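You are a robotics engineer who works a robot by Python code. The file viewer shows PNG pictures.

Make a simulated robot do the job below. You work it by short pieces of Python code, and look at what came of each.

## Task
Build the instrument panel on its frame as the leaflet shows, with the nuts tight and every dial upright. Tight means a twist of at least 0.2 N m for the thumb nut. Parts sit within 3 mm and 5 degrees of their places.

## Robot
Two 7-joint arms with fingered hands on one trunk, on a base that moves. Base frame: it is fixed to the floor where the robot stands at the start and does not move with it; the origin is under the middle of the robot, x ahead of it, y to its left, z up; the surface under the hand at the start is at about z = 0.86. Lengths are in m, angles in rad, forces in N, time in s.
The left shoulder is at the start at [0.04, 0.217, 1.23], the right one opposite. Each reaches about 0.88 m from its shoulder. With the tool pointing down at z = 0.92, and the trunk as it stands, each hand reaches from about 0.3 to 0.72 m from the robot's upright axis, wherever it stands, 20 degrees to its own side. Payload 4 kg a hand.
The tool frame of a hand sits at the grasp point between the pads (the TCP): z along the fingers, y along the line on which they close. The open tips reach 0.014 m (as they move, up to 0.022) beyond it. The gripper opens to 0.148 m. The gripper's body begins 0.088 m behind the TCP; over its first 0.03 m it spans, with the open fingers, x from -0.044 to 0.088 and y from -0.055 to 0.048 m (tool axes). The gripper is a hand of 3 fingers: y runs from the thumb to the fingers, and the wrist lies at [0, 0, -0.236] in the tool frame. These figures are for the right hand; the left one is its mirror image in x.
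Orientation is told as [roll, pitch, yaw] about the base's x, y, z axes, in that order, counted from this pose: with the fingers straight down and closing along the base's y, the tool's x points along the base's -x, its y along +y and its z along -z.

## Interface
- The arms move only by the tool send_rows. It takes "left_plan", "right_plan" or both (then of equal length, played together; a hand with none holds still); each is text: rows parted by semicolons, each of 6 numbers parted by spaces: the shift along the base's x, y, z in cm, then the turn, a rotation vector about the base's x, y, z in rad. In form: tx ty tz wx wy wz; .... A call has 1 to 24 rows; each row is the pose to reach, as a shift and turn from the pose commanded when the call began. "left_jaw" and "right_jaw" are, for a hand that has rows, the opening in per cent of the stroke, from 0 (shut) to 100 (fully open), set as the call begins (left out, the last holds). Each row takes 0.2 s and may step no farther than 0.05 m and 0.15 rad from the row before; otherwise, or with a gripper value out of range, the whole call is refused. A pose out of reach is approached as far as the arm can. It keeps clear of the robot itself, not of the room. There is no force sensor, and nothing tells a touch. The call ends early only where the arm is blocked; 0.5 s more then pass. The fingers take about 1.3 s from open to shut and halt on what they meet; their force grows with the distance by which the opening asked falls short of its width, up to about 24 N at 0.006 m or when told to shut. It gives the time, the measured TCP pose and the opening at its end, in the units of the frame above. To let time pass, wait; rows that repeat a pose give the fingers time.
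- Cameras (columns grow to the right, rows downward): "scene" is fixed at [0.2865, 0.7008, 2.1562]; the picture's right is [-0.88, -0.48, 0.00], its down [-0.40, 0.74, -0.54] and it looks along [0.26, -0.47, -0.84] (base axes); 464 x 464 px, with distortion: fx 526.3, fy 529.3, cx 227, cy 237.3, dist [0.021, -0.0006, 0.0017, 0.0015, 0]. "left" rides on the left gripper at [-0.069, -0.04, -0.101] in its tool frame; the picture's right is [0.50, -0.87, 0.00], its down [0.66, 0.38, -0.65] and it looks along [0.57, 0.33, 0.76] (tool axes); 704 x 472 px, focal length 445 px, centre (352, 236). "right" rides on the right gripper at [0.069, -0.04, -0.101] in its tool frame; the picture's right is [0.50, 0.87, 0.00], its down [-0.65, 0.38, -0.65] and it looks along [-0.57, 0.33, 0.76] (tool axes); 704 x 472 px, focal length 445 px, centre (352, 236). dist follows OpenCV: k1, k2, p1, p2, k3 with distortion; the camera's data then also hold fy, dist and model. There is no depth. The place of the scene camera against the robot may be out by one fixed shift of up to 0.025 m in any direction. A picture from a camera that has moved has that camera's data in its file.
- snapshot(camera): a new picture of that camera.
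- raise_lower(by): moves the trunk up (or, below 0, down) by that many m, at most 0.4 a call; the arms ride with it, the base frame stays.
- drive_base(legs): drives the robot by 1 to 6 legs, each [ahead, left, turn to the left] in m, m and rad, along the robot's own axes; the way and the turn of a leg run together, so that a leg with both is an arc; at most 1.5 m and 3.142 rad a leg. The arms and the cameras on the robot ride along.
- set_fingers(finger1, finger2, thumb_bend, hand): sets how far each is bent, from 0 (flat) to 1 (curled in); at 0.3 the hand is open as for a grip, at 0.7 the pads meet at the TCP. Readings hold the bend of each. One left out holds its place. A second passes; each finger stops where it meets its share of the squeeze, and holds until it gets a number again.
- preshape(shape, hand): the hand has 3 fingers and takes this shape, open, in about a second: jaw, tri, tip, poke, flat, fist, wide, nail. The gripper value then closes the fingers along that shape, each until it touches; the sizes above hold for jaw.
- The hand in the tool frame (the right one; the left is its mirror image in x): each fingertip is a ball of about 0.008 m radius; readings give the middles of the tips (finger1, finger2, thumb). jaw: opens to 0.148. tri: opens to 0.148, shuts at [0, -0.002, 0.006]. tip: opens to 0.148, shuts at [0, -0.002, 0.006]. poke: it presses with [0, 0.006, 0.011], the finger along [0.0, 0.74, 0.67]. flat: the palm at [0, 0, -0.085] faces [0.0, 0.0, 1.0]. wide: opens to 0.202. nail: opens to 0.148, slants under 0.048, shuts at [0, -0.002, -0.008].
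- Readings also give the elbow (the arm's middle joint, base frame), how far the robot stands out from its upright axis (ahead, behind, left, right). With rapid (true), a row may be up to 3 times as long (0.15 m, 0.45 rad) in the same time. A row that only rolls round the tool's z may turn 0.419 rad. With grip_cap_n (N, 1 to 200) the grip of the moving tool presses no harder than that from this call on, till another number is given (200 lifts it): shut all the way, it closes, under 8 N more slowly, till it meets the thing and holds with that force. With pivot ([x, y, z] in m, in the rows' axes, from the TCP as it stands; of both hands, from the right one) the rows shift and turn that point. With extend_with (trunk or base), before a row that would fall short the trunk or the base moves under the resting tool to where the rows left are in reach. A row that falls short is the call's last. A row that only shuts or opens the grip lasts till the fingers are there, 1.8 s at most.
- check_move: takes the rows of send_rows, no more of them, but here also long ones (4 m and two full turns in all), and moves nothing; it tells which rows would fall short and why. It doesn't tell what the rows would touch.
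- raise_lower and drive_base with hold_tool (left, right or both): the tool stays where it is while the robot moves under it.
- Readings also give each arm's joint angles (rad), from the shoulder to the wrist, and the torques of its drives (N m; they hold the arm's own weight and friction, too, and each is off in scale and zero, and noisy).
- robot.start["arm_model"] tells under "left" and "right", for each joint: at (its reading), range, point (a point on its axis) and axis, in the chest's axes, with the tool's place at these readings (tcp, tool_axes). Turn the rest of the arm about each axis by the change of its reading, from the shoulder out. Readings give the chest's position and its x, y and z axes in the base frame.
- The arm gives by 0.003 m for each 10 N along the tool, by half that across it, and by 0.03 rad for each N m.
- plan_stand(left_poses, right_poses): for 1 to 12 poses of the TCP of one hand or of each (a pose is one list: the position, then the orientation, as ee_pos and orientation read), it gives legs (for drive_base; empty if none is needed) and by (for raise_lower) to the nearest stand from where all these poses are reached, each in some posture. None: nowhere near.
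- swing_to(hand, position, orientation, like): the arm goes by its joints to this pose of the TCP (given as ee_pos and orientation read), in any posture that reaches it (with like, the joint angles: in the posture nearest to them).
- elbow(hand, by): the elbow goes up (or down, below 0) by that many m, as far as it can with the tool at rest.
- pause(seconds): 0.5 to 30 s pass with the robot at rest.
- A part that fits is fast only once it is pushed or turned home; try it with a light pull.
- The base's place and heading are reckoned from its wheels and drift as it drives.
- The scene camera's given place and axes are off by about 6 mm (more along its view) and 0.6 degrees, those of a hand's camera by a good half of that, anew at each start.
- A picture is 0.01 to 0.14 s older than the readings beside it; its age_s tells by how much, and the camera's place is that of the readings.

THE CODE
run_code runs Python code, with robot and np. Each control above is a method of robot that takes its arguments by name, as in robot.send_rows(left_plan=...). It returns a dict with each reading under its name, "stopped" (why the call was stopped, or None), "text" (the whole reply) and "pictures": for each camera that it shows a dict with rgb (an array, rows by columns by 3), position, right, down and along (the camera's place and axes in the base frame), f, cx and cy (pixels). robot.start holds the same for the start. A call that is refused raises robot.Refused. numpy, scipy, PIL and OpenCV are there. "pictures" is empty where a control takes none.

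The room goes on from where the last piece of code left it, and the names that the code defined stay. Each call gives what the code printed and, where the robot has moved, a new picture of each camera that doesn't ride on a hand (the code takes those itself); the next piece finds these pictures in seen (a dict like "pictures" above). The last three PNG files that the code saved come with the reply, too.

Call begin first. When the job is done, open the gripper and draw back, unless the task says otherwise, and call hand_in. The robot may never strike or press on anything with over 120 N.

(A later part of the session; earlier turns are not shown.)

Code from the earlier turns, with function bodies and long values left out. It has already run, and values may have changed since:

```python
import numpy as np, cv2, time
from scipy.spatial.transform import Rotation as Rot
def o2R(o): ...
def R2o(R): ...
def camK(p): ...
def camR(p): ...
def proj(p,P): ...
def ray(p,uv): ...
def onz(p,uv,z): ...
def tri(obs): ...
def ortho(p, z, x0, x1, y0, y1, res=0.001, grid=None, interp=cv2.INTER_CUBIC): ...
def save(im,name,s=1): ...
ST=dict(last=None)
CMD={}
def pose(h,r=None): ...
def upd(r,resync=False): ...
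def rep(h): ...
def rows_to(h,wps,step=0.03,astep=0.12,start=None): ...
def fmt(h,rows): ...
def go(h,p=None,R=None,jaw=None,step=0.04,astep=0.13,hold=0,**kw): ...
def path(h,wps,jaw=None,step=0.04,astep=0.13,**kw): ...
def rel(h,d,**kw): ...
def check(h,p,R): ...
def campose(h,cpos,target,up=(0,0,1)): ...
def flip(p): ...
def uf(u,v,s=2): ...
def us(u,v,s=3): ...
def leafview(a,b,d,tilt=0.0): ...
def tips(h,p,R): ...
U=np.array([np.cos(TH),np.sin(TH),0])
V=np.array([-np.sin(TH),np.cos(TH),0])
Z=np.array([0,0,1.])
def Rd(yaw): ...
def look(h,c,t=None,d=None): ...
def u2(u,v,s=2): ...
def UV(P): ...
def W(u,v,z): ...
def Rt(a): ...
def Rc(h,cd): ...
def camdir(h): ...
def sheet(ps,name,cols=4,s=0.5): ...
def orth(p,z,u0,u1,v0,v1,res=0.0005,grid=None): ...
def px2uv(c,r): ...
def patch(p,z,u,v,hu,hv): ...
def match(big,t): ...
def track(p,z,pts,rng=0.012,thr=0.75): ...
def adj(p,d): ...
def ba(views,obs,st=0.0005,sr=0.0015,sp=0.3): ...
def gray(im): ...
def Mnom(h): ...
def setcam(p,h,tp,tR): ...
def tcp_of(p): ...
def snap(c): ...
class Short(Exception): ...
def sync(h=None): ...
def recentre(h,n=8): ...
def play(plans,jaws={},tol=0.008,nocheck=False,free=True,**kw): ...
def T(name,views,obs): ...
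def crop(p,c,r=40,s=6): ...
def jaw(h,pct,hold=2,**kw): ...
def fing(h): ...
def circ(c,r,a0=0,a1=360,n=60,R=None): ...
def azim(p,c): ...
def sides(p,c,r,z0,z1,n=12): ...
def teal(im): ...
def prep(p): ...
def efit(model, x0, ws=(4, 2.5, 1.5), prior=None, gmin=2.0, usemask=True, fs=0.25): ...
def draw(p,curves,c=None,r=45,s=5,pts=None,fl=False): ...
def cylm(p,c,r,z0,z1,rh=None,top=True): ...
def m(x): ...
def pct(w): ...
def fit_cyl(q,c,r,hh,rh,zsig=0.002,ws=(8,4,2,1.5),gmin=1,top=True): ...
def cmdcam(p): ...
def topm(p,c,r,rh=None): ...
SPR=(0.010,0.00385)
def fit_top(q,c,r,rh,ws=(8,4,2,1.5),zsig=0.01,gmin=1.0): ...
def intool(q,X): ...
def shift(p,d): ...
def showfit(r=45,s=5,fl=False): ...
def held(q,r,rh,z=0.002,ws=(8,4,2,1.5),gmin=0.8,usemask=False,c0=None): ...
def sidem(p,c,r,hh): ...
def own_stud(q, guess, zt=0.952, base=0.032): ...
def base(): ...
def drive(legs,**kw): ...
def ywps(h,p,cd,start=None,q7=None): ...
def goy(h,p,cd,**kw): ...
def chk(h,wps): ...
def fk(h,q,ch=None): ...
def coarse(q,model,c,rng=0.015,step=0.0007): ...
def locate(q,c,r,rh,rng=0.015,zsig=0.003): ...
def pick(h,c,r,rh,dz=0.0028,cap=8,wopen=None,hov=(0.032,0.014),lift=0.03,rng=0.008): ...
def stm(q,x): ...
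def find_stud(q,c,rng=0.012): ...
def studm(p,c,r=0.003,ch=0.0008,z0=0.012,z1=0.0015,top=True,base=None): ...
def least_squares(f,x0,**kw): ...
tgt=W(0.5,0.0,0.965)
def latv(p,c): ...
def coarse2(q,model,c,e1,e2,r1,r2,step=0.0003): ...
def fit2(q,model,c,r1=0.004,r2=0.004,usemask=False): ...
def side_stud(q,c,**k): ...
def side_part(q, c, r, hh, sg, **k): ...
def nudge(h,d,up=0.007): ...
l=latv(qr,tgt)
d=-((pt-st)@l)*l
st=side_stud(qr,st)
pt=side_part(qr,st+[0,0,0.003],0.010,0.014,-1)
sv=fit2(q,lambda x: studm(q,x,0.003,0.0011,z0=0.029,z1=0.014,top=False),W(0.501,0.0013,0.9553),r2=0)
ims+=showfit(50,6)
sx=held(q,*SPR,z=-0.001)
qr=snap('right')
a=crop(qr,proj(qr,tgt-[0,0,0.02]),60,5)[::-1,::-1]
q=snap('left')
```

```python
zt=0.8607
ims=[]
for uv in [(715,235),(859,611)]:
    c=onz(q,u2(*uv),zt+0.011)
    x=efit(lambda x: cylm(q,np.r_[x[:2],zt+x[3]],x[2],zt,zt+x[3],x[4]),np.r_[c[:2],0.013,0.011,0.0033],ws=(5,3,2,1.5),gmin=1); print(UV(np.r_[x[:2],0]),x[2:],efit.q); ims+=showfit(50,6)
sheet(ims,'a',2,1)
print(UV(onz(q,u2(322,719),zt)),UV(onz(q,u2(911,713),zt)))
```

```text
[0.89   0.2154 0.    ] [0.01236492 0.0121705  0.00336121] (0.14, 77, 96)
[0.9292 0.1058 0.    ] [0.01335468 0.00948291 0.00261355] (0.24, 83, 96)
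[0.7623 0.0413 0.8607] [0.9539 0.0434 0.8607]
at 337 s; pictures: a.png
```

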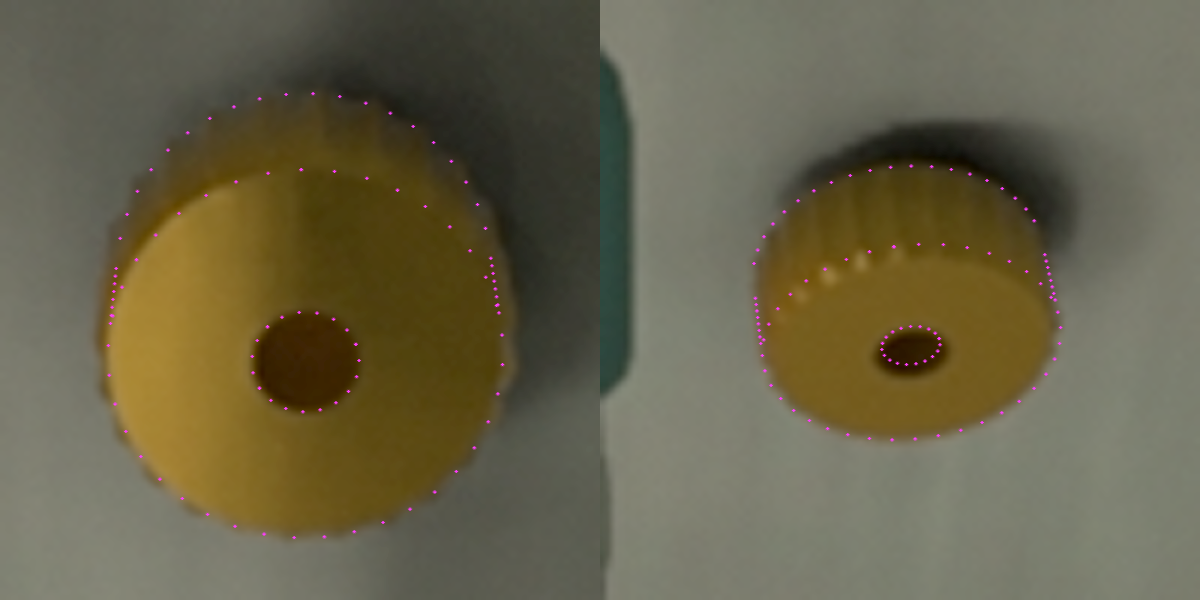

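```python
NUT=(0.01237,0.00335)
goy('left',W(0.890,0.2154,0.925),60)
o=pick('left',W(0.890,0.2154,0.8728),*NUT,dz=0.0035,wopen=0.040)
```

```text
obj [0.8887 0.2153 0.8727] rel [ -1.1   0.3 -32.1] (0.1, 92, 90) 0.219
obj [0.8895 0.2145 0.8737] rel [ -0.2  -0.6 -13.3] (0.13, 89, 90) 0.19
left jaw w 0.0215 bend [0.64, 0.64, 0.64] tips [[-16.0, 10.5, 6.4], [16.0, 9.7, 6.2], [-0.8, -18.4, 6.3]] r [19.1 18.7 18.4]
held [0.2  0.94 1.2 ] (0.16, 82, 90)
left jaw w 0.0203 bend [0.64, 0.64, 0.64] tips [[-16.0, 10.5, 6.4], [16.0, 9.7, 6.2], [-0.8, -18.4, 6.3]] r [19.1 18.7 18.4]
at 345 s; pictures: scene, a.png
```

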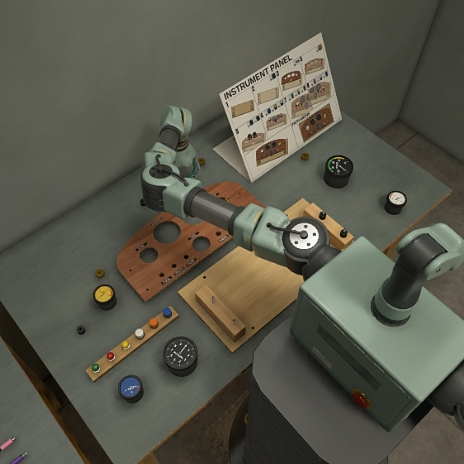

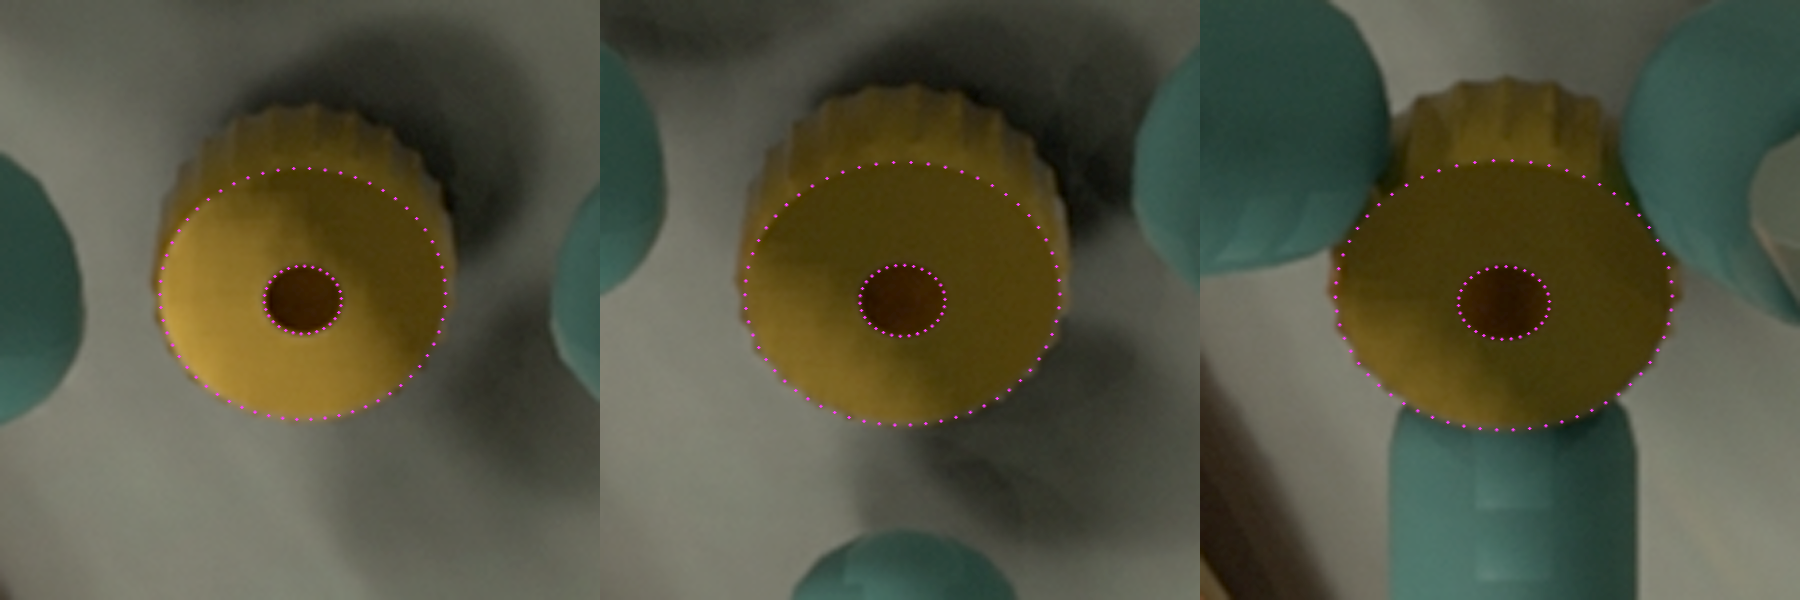

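```python
goy('left',W(0.92,0.20,0.905),30,step=0.01)
p,R=campose('right',W(0.12,-0.10,1.15),W(0.92,0.12,1.05),(0,0,1)); go('right',p,R)
qr=snap('right')
im=qr['rgb'].copy(); P0=pose('left')[0]
for dv,col in [(0,(255,255,0)),(-0.04,(0,255,0)),(-0.05,(0,255,255)),(-0.06,(255,0,0))]:
    for z in np.arange(0,0.35,0.02): cv2.circle(im,tuple(proj(qr,P0+W(0,dv,z)).round().astype(int)),0,col,-1)
save(crop({'rgb':im},proj(qr,P0+[0,0,0.13]),130,5)[::-1,::-1],'a')
go('right',W(-0.05,-0.08,1.15),Rc('right',-130))
def putdown(h,u,v,cd,zt,o,hh,wopen=0.040):
    goy(h,W(u,v,1.02),cd,step=0.03); go(h,W(u,v,zt+hh+o[2]+0.02),step=0.02); go(h,W(u,v,zt+hh+o[2]+0.0012),step=0.005,free=False)
    jaw(h,pct(wopen),hold=3); rel(h,[0,0,0.035],step=0.012); return snap(h)
go('left',CMD['left'][0]*[1,1,0]+[0,0,1.0],step=0.025)
path('left',[(W(0.76,0.2,1.02),None),(W(0.64,0.05,1.03),None)],step=0.03)
q=putdown('left',0.665,0.0,30,0.8605,o,0.012)
x=locate(q,W(0.665,0,0.8727),*NUT); print(UV(x),coarse.s); sheet(showfit(100,3),'b',1,1)
```

```text
[0.6655 0.0026 0.8747] 0.228
at 364 s; pictures: scene, a.png, b.png
```

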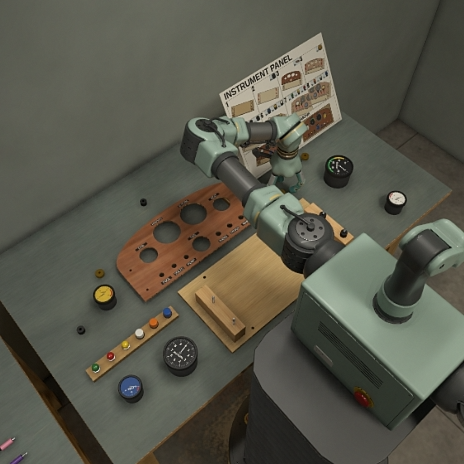

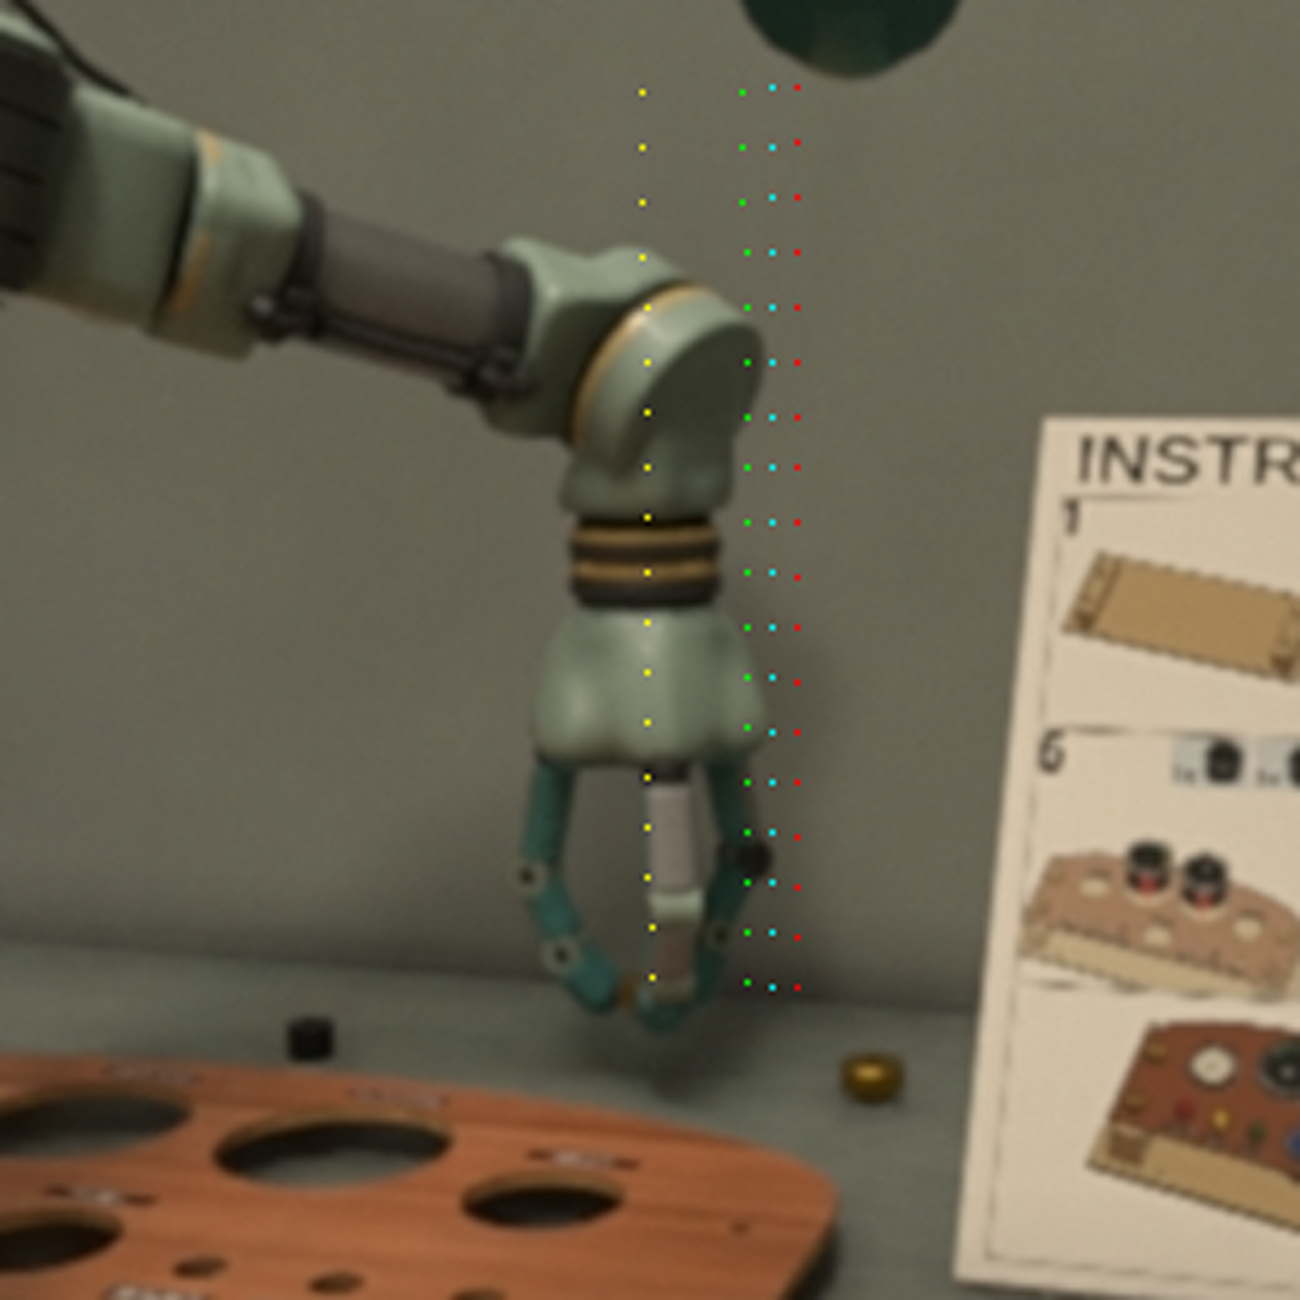

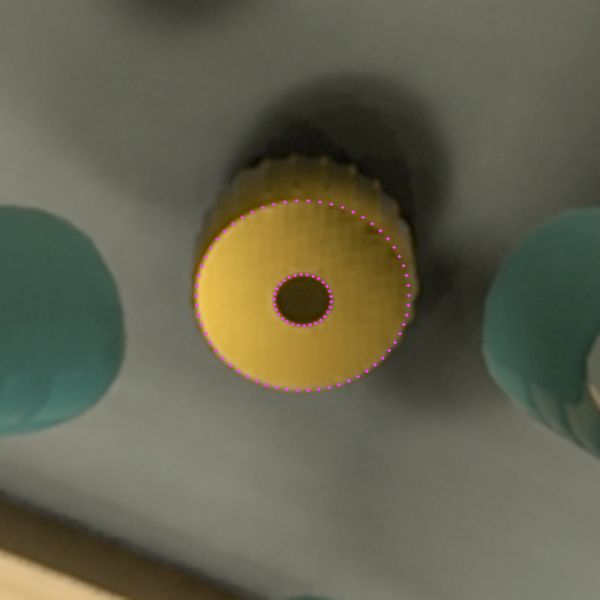

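```python
go('left',W(0.66,0.01,1.02),step=0.03)
path('left',[(W(0.66,0.08,1.03),None),(W(0.78,0.2,1.02),Rc('left',60))],step=0.03)
goy('left',W(0.90,0.20,0.96),150,step=0.03,jaw=pct(0.038))
Rl=Rot.from_rotvec(-U*0.025).as_matrix()@Rc('left',150); print(UV(-Rl[:,2]))
go('left',W(0.927,0.15,0.915),Rl,step=0.015); rep('left'); print(UV(ST['last']['left_elbow']))
q=snap('left'); x=locate(q,W(0.929,0.106,0.8727),*NUT); print(UV(x),coarse.s); save(q,'a',1.5)
```

```text
[0.     0.025  0.9997]
left pos [0.92, -0.1916, 0.9152] ori [0.017, -0.001, 2.774] w 0.0377 q [2.39, 1.83, -2.38, 0.9, -2.22, 1.73, 1.76] t 372.5
[0.6991 0.3152 1.1892]
[0.9293 0.1107 0.8724] 0.097
at 372 s; pictures: scene, a.png
```

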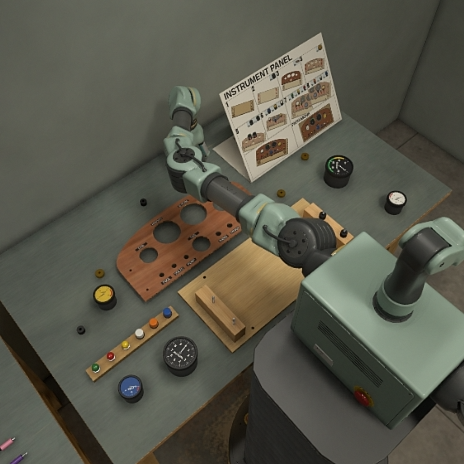

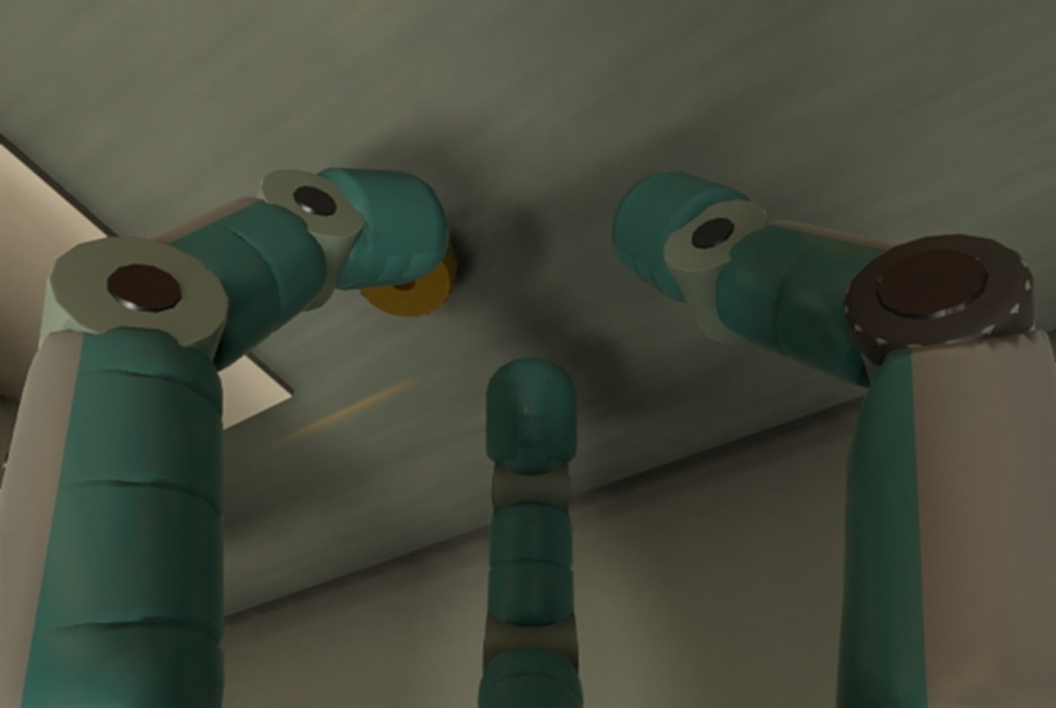

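```python
print(UV(onz(q,u2(294,396,1.5),0.8607)),UV(onz(q,u2(400,555,1.5),0.8607)))
go('left',W(0.929,0.110,0.905),step=0.008)
o=pick('left',W(0.929,0.110,0.8728),*NUT,dz=0.0035)
rel('left',W(-0.03,0.08,0.02),step=0.015)
```

```text
[0.9549 0.0438 0.8607] [1.049  0.0162 0.8607]
obj [0.9302 0.1116 0.8734] rel [  0.1   1.4 -30.8] (0.09, 83, 90) 0.181
obj [0.9294 0.1116 0.8741] rel [ -0.4  -1.1 -13.4] (0.12, 83, 90) 0.199
left jaw w 0.0209 bend [0.64, 0.65, 0.65] tips [[-15.9, 10.3, 4.8], [15.9, 8.0, 6.2], [0.3, -16.9, 5.9]] r [18.9 17.8 16.9]
held [0.63 1.76 2.4 ] (0.14, 88, 90)
left jaw w 0.0214 bend [0.64, 0.65, 0.65] tips [[-15.9, 10.3, 4.8], [15.9, 8.0, 6.2], [0.3, -16.9, 5.9]] r [18.9 17.8 16.9]
at 385 s; pictures: scene, a.png
```

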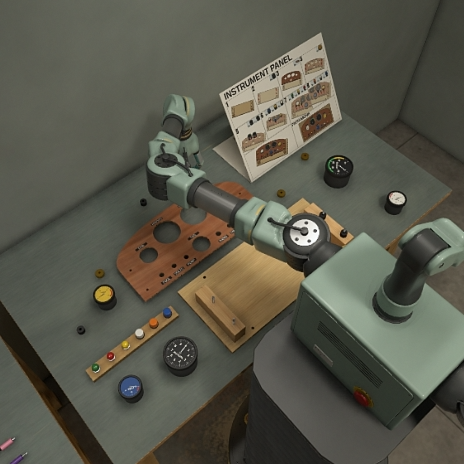

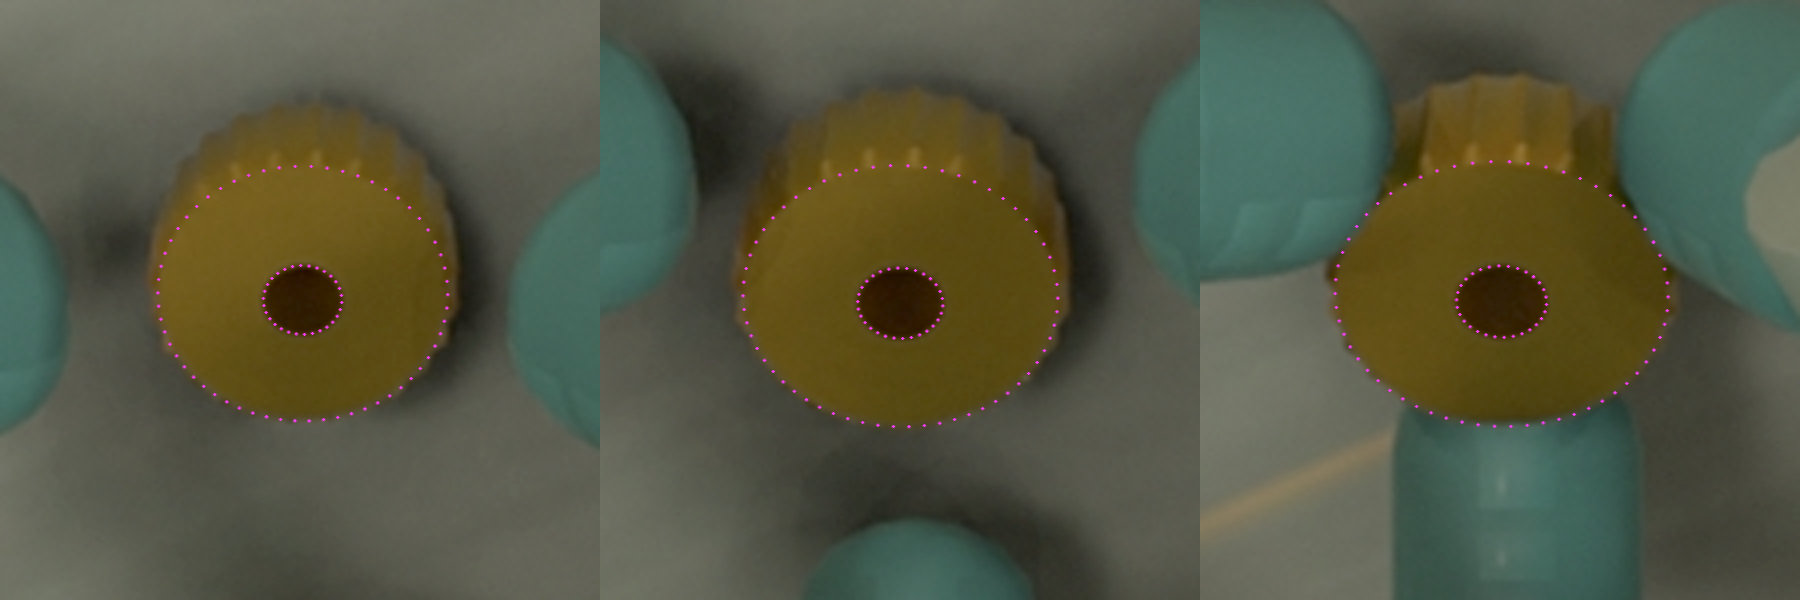

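```python
goy('left',W(0.80,0.21,1.02),60,step=0.03)
path('left',[(W(0.64,0.05,1.03),Rc('left',30))],step=0.03)
q=putdown('left',0.485,-0.11,0,0.8605,o,0.012)
x=locate(q,W(0.485,-0.11,0.8727),*NUT); print(UV(x),coarse.s); b=showfit(100,3)
go('left',W(0.485,-0.11,1.03),step=0.03)
path('left',[(W(0.64,0.05,1.03),None),(W(0.78,0.25,1.02),Rc('left',30))],step=0.03)
goy('left',W(0.915,0.345,0.99),90,step=0.03); go('left',W(0.915,0.345,0.925),step=0.015)
q=snap('left'); x=locate(q,W(0.917,0.346,0.8747),*SPR); print(UV(x),coarse.s)
o=pick('left',[x[0],x[1],0.8747],*SPR,wopen=0.036,dz=0.002); sheet(b,'b',1,1)
```

```text
[ 0.484  -0.1084  0.8741] 0.193
[0.9171 0.3474 0.8714] 0.236
obj [0.9164 0.3485 0.8754] rel [ -0.5   0.9 -32. ] (0.23, 87, 90) 0.236
obj [0.9167 0.3478 0.875 ] rel [ -0.   -0.4 -13.5] (0.13, 88, 90) 0.218
left jaw w 0.0151 bend [0.67, 0.66, 0.66] tips [[-13.0, 8.2, 6.0], [14.2, 8.0, 4.9], [1.0, -14.9, 5.8]] r [15.4 16.3 14.9]
held [2.03 0.56 2.73] (0.24, 78, 90)
left jaw w 0.0159 bend [0.67, 0.66, 0.66] tips [[-13.0, 8.2, 6.0], [14.2, 8.0, 4.9], [1.0, -14.9, 5.8]] r [15.4 16.3 14.9]
at 416 s; pictures: scene, a.png, b.png
```

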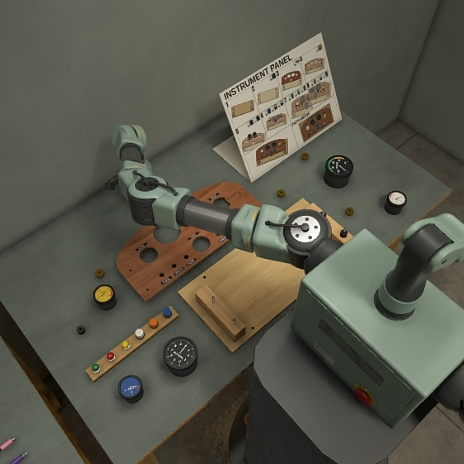

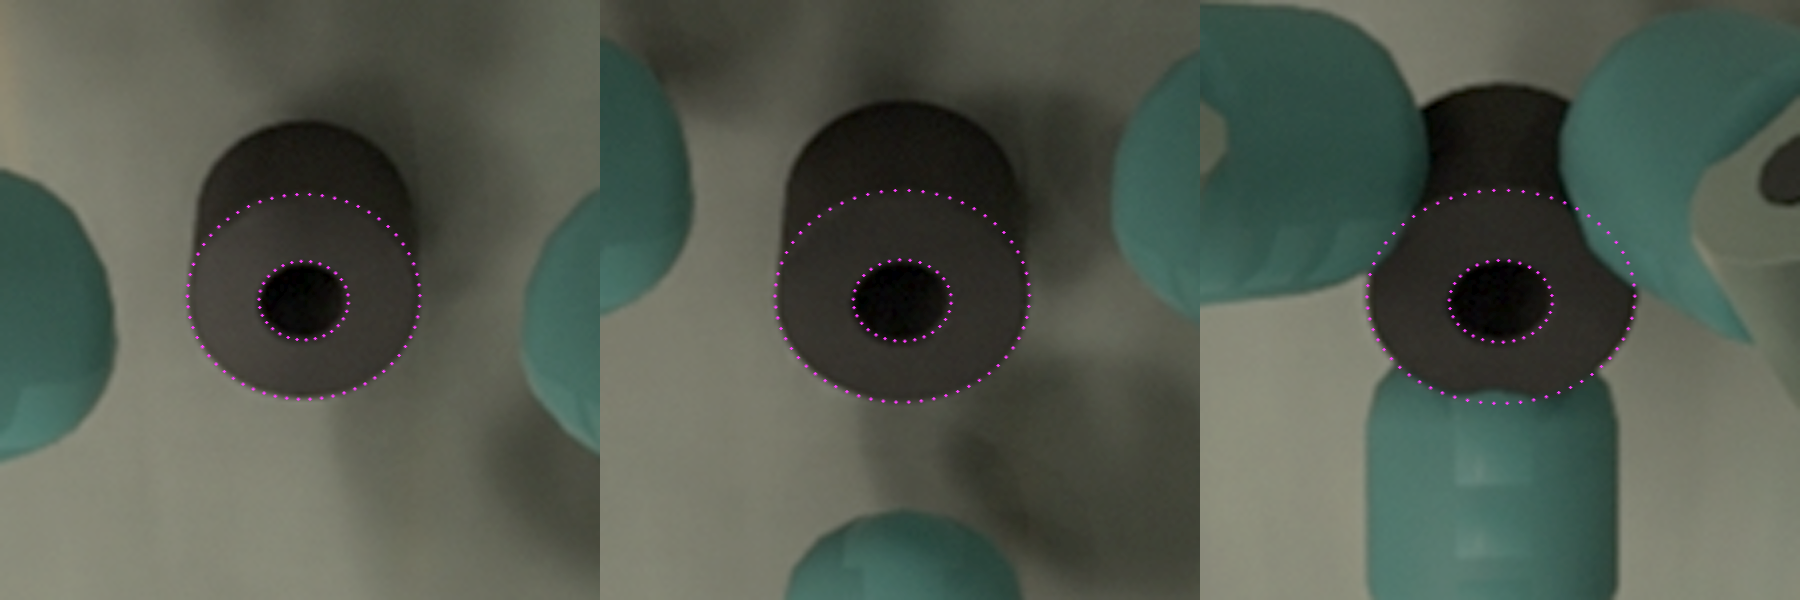

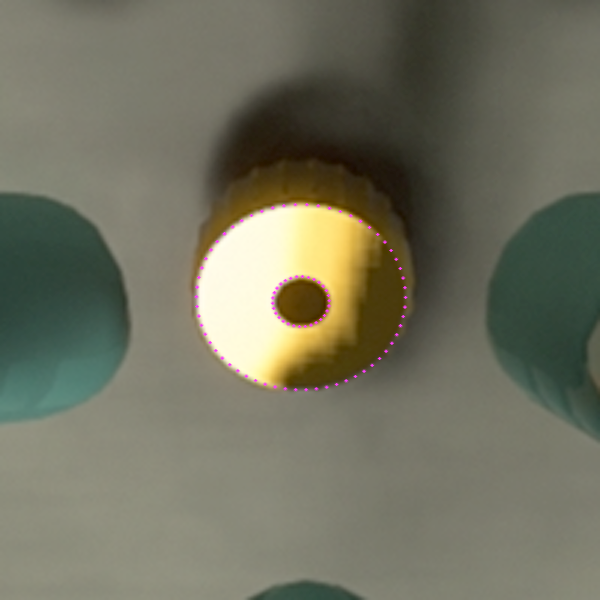

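```python
go('left',CMD['left'][0]*[1,1,0]+[0,0,1.0],step=0.025)
path('left',[(W(0.78,0.22,1.03),Rc('left',30)),(W(0.62,0.02,1.05),Rc('left',-30)),(W(0.42,-0.12,1.10),Rc('left',-70))],step=0.03)
drive([[-0.03,-0.07,0]])
drive([[0,0,np.pi/2]])
drive([[0.03,0,0]])
rep('left'); rep('right'); print(UV(pose('left')[0]),UV(pose('right')[0]))
```

```text
base u,v,head [0.0524 0.3477] -89.6 trunk [-0.443, 0.062] [0.546, 0.276, 0.579, 0.508]
base u,v,head [0.0531 0.3476] 0.6 trunk [-0.443, 0.062] [0.545, 0.276, 0.577, 0.511]
base u,v,head [0.0838 0.3432] 0.6 trunk [-0.443, 0.062] [0.543, 0.276, 0.578, 0.511]
left pos [0.716, 0.4165, 1.1014] ori [-0.005, -0.001, 0.509] w 0.0161 q [1.5, 0.98, -1.26, 1.99, -2.34, 2.29, -0.52] t 432.6
right pos [0.5091, -0.0086, 1.1503] ori [-0.002, 0.002, 1.552] w 0.1479 q [1.91, 0.76, -1.6, 2.14, -1.91, 1.97, 0.4] t 432.6
[0.5192 0.6454 1.1014] [0.4784 0.1744 1.1503]
at 433 s; pictures: scene
```

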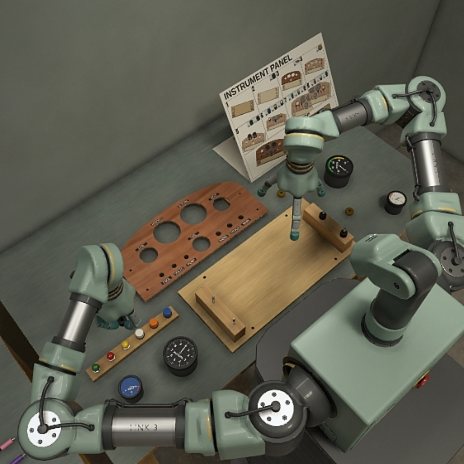

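```python
def sideview(h,tgt,az,dist=0.30,dz=0.025,via=True):
    a=np.radians(az); c=np.array(tgt)+W(np.cos(a),np.sin(a),0)*dist+[0,0,dz]
    p,R=campose(h,c,tgt,(0,0,1)); T_=tips(h,p,R)@np.array([U,V,Z]).T; print('observer tips',T_.round(3).tolist())
    if via:
        goy(h,[p[0],p[1],max(p[2]+0.12,1.08)],az,jaw=100); go(h,p+[0,0,0.08],R)
    go(h,p,R,step=0.02)
sg=W(0.4936,0.4106,0.954)
goy('left',sg+[0,0,0.08],30,step=0.03); go('left',sg+[0,0,0.042],step=0.01)
sideview('right',sg+[0,0,0.005],-85)
q=snap('left'); qr=snap('right'); save(q,'a',1.5); save(flip(qr),'b',1.5)
```

```text
observer tips [[0.44, 0.207, 0.935], [0.503, 0.302, 1.021], [0.581, 0.22, 0.934]]
at 443 s; pictures: scene, a.png, b.png
```

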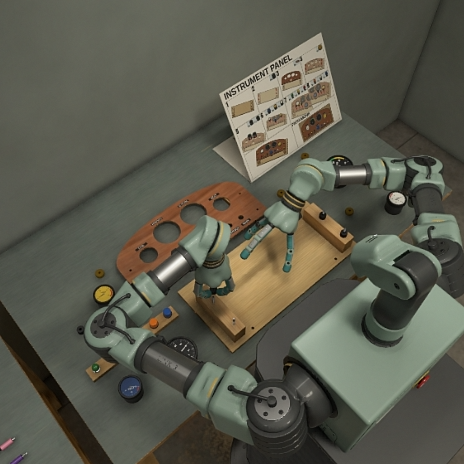

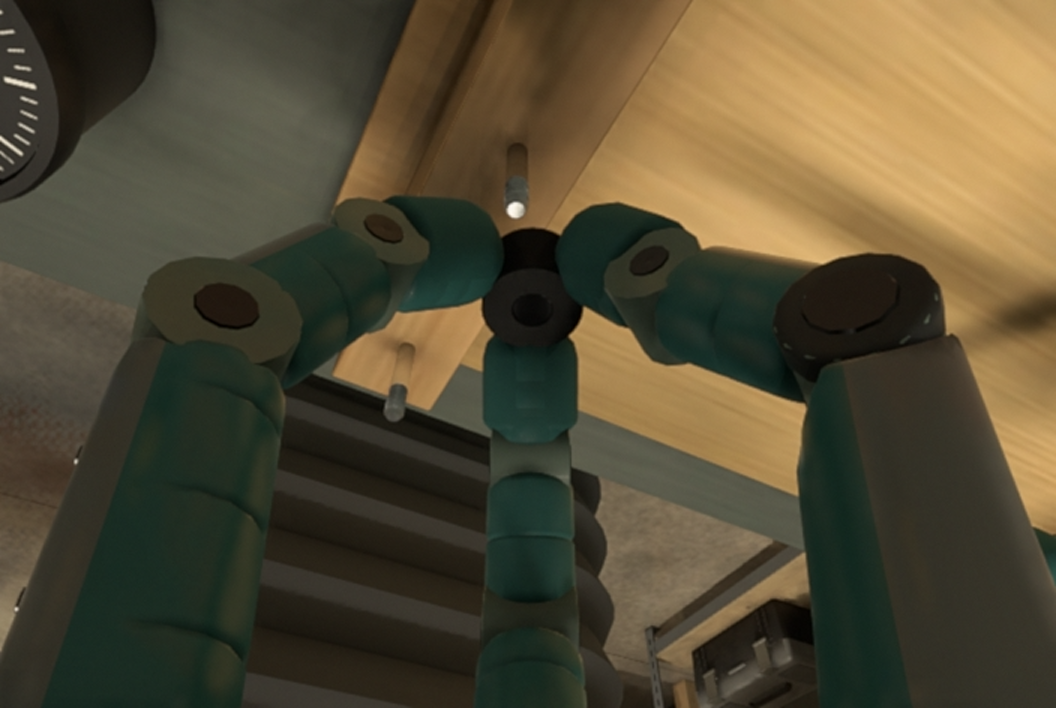

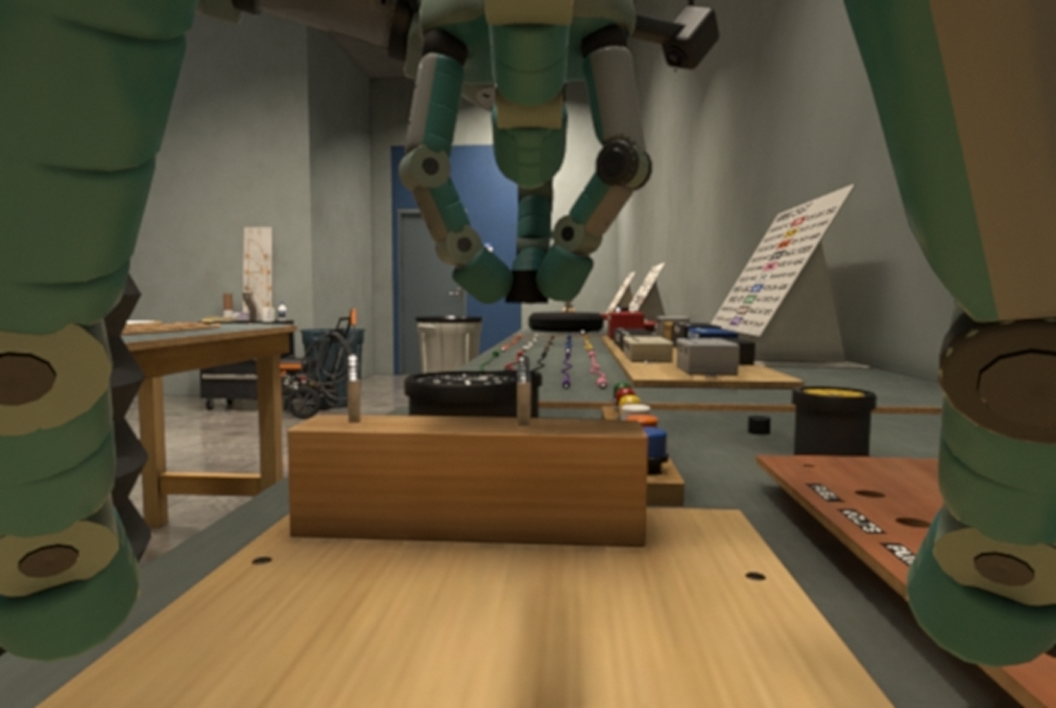

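```python
def side_part(q,c,r,z0=0.0005,z1=0.003,**k):
    def m(x):
        a=azim(q,x); return [(q,s) for s in sides(q,x,r,x[2]+z0,x[2]+z1,6)]+[(q,circ(x,r,a-55,a+55,14))]
    return fit2(q,m,c,**k)
def solve2(l1,e1,l2,e2):
    d=np.linalg.solve(np.array([l1[:2],l2[:2]]),[e1,e2]); return np.r_[d,0]
def ruler(p,P,r=30,s=10,fl=True,marks=()):
    c=np.round(proj(p,P)).astype(int); return draw(p,list(marks),c,r,s,fl=fl)
def meas(h,ho,stud,part,hh,rb,top=True,zh=0.002,rng=0.006,sref=None,zlo=0.029):
    q=snap(h); qo=snap(ho)
    sx=held(q,*part,z=zh); oc=efit.last[0]; o=intool(q,sx)
    if top: s1=find_stud(q,stud,rng)
    else: s1=fit2(q,lambda x: studm(q,x,0.003,0.0011,z0=zlo,z1=0.014,top=False),stud,r1=0.003,r2=0)
    im1=draw(q,[P for _,P in oc+efit.last[0]],(352,180),75,4)
    l1=latv(q,s1); e1=(sx-s1)@l1
    s2=fit2(qo,lambda x: studm(qo,x,0.003,0.0011,z0=zlo,z1=0.004),stud if sref is None else sref,r1=rng,r2=0.004); oc=efit.last[0]
    pb=side_part(qo,s2+(sx-[0,0,hh]-s1),rb,r1=0.004,r2=0.004); l2=latv(qo,s2); e2=(pb-s2)@l2
    im2=draw(qo,[P for _,P in oc+efit.last[0]],proj(qo,s2+[0,0,0.003]),50,6,fl=True)
    d=solve2(l1,e1,l2,e2); d[2]=pb[2]-s2[2]
    print('own lat %.2f side lat %.2f -> part-stud uv'%(e1*1000,e2*1000),UV(d)*1000,'| own only',UV(sx-[0,0,hh]-s1)*1000,'held',(o*1000).round(1))
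    return d,s1,s2,[im1,im2]
d,s1,s2,ims=meas('left','right',sg,SPR,0.014,0.010)
sheet(ims,'a',2,1)
```

```text
own lat 3.61 side lat -1.65 -> part-stud uv [ 1.9 -3.1 21.3] | own only [-0.5 -4.4 22.7] held [2.2 0.5 3.6]
at 443 s; pictures: a.png
```

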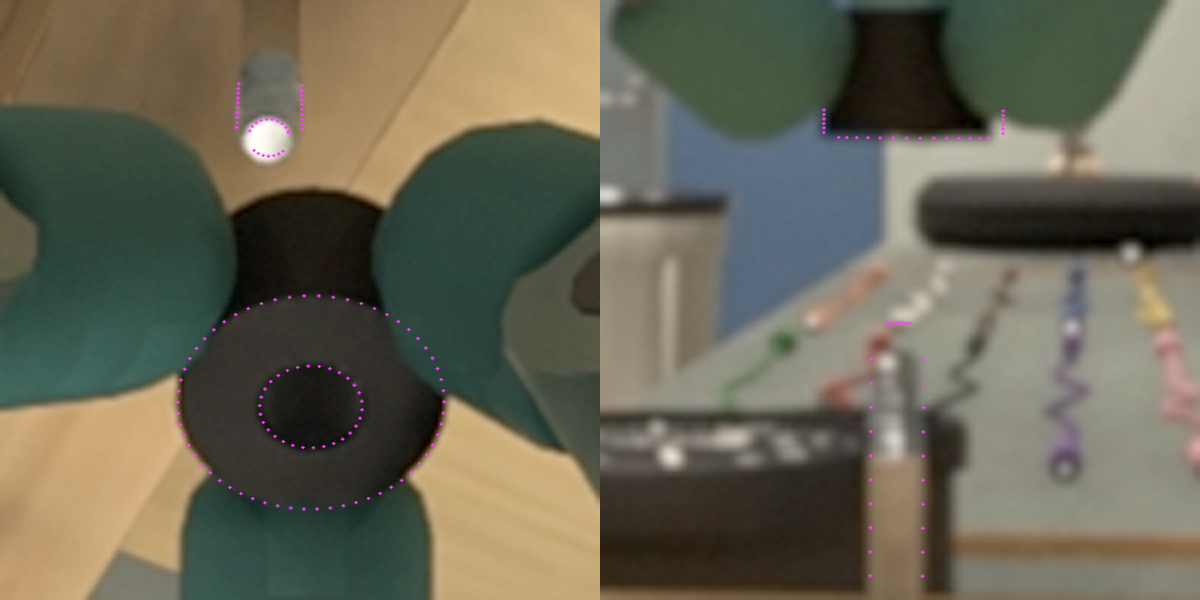

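```python
nudge('left',W(-0.0013,0.0034,-0.0205))
def look2(h,ho,s2,c=(352,180)):
    q=snap(h); qo=snap(ho); return [draw(q,[],c,60,5),draw(qo,[],proj(qo,s2),30,10,fl=True)]
s2=s2-[0,0,0.003]
d,s1_,s2_,ims=meas('left','right',s1,SPR,0.014,0.0096,top=False,zh=0.0035,sref=s2,rng=0.002)
sheet(ims+look2('left','right',s2),'a',2,1)
```

```text
own lat -0.58 side lat -0.34 -> part-stud uv [0.3 0.8 0.6] | own only [-1.5 -0.2  3.4] held [2.1 0.4 3.5]
at 445 s; pictures: scene, a.png
```

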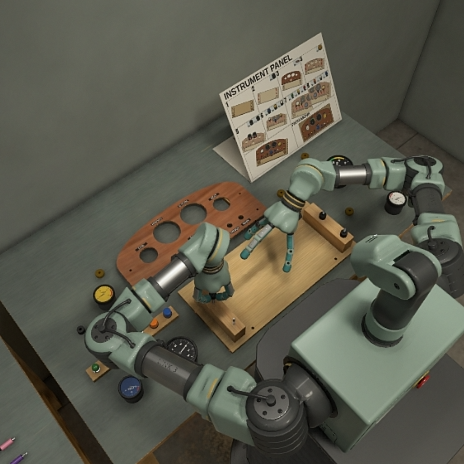

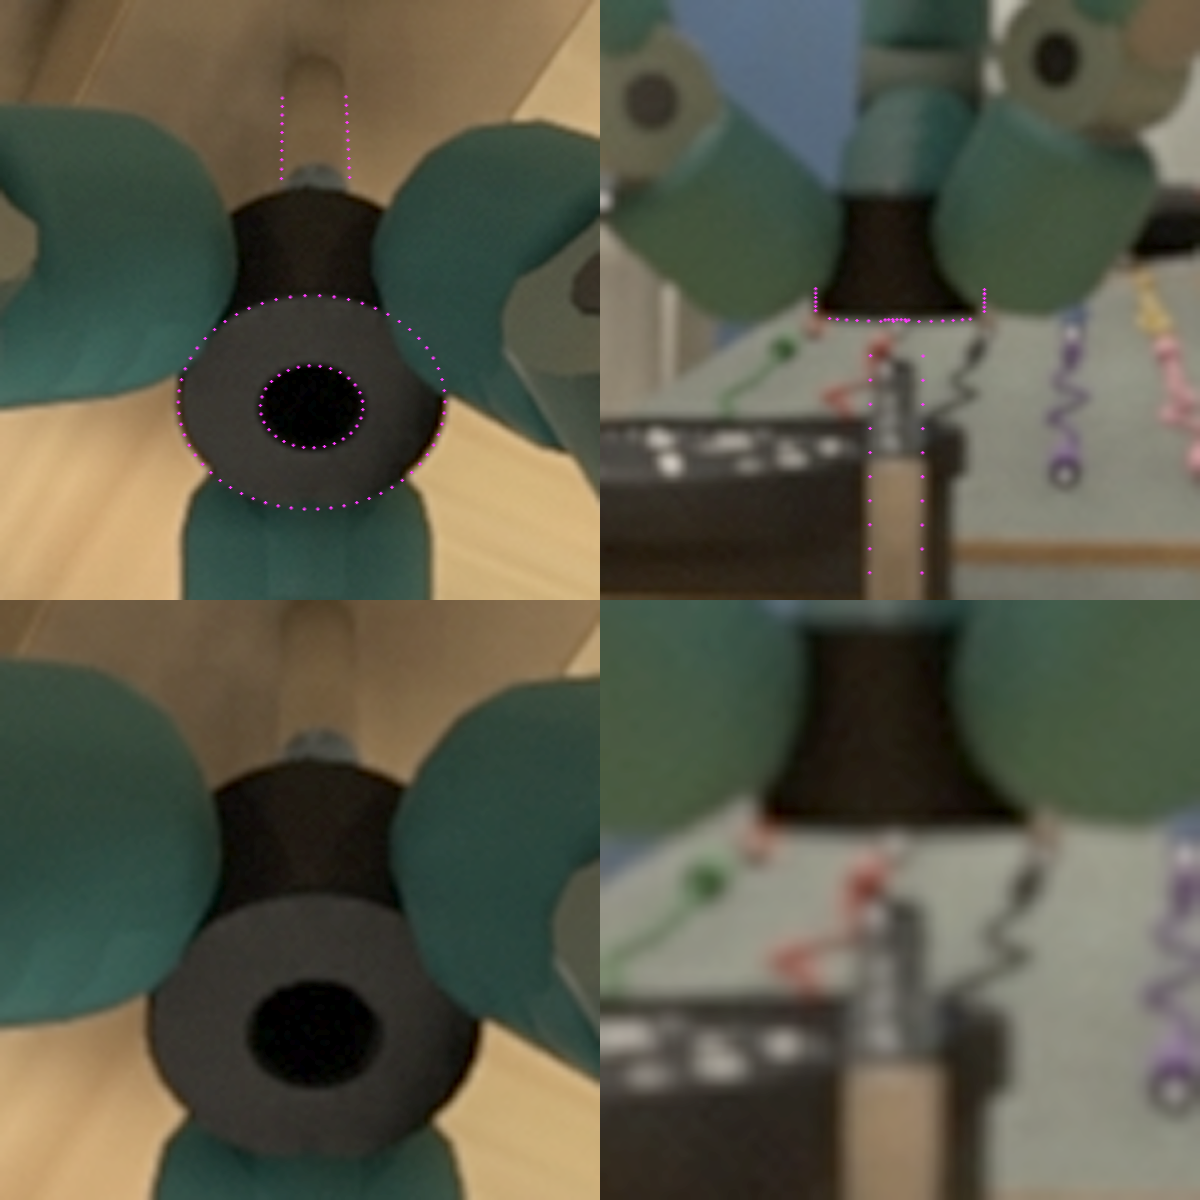

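```python
def slide_on(h,part,zh,d1,d2,corr=(0,0,0),wopen=0.036):
    q=snap(h); o0=intool(q,held(q,*part,z=zh)); uv0=proj(q,tcp_of(q)[0]+tcp_of(q)[1]@o0)
    rel(h,np.array(corr)+[0,0,-d1],step=0.0025,free=False)
    q=snap(h); o1=intool(q,held(q,*part,z=zh)); uv1=proj(q,tcp_of(q)[0]+tcp_of(q)[1]@o1); lag=pose(h)[0][2]-CMD[h][0][2]
    print('held',(o0*1000).round(1),(o1*1000).round(1),'px',(uv1-uv0).round(2),'z lag',round(lag*1000,1))
    if abs(o1[2]-o0[2])>0.0014 or lag>0.0025: print('BLOCKED?'); return False
    rel(h,[0,0,-d2],step=0.004,free=False); jaw(h,pct(wopen),hold=3); rel(h,[0,0,0.06],step=0.015); return True
ok=slide_on('left',SPR,0.0035,0.013,0.0222,W(-0.0001,-0.0005,0))
qr=snap('right'); save(crop(qr,proj(qr,s2),80,5)[::-1,::-1],'a')
```

```text
held [2.2 0.4 3.6] [2.  0.5 3.4] px [-0.23  0.17] z lag -0.1
at 451 s; pictures: scene, a.png
```

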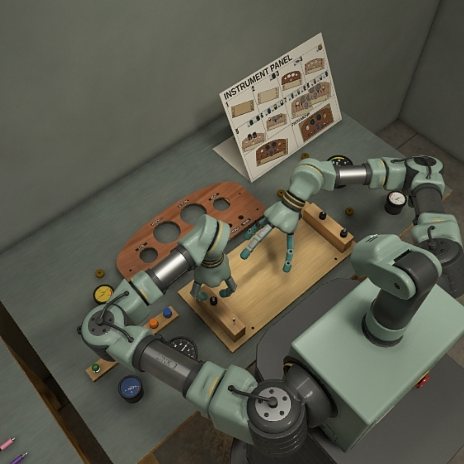

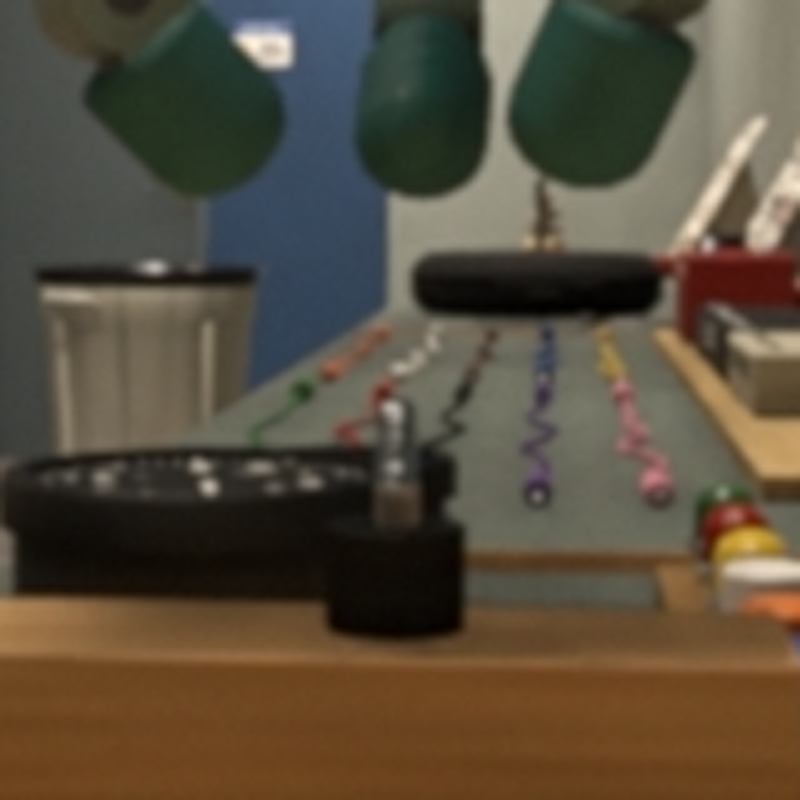

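```python
go('left',CMD['left'][0]*[1,1,0]+[0,0,1.03],step=0.03)
goy('left',W(0.68,0.715,1.0),60,step=0.035); go('left',W(0.68,0.715,0.925),step=0.015)
q=snap('left'); x=locate(q,W(0.68,0.715,0.872),*SPR); print(UV(x),coarse.s)
o=pick('left',[x[0],x[1],0.8725],*SPR,wopen=0.036,dz=0.002)
go('left',CMD['left'][0]*[1,1,0]+[0,0,1.03],step=0.03)
sg=s1+W(-0.0803,-0.0007,-0.0015)
goy('left',sg+[0,0,0.08],30,step=0.03); go('left',sg+[0,0,0.041],step=0.01); rep('left')
sideview('right',sg+[0,0,0.005],-80,via=False)
d,s1,s2,ims=meas('left','right',sg,SPR,0.014,0.0098,zh=o[2]); sheet(ims,'b',2,1)
```

```text
[0.675  0.7172 0.8713] 0.233
obj [0.676  0.7154 0.8699] rel [ -0.6  -1.1 -32.1] (0.25, 90, 90) 0.236
obj [0.6756 0.7163 0.8713] rel [ -0.2  -0.9 -14.2] (0.28, 89, 90) 0.216
left jaw w 0.0153 bend [0.66, 0.66, 0.66] tips [[-13.3, 6.8, 6.2], [12.9, 7.4, 5.1], [-0.1, -14.6, 5.9]] r [14.9 14.9 14.6]
held [ 0.87 -0.45  0.78] (0.26, 87, 90)
left jaw w 0.0152 bend [0.66, 0.66, 0.66] tips [[-13.3, 6.8, 6.2], [12.9, 7.4, 5.1], [-0.1, -14.6, 5.9]] r [14.9 14.9 14.6]
left pos [0.5341, 0.2367, 0.9924] ori [0.001, 0.002, 0.682] w 0.0164 q [1.31, 0.4, -1.43, 2.3, -2.5, 2.19, 0.55] t 469.9
observer tips [[0.377, 0.206, 0.933], [0.431, 0.306, 1.019], [0.516, 0.231, 0.933]]
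own lat -0.62 side lat -1.44 -> part-stud uv [ 1.2  1.5 23.9] | own only [ 0.3  0.9 24. ] held [ 1.8 -0.4  1.5]
at 471 s; pictures: scene, a.png, b.png
```

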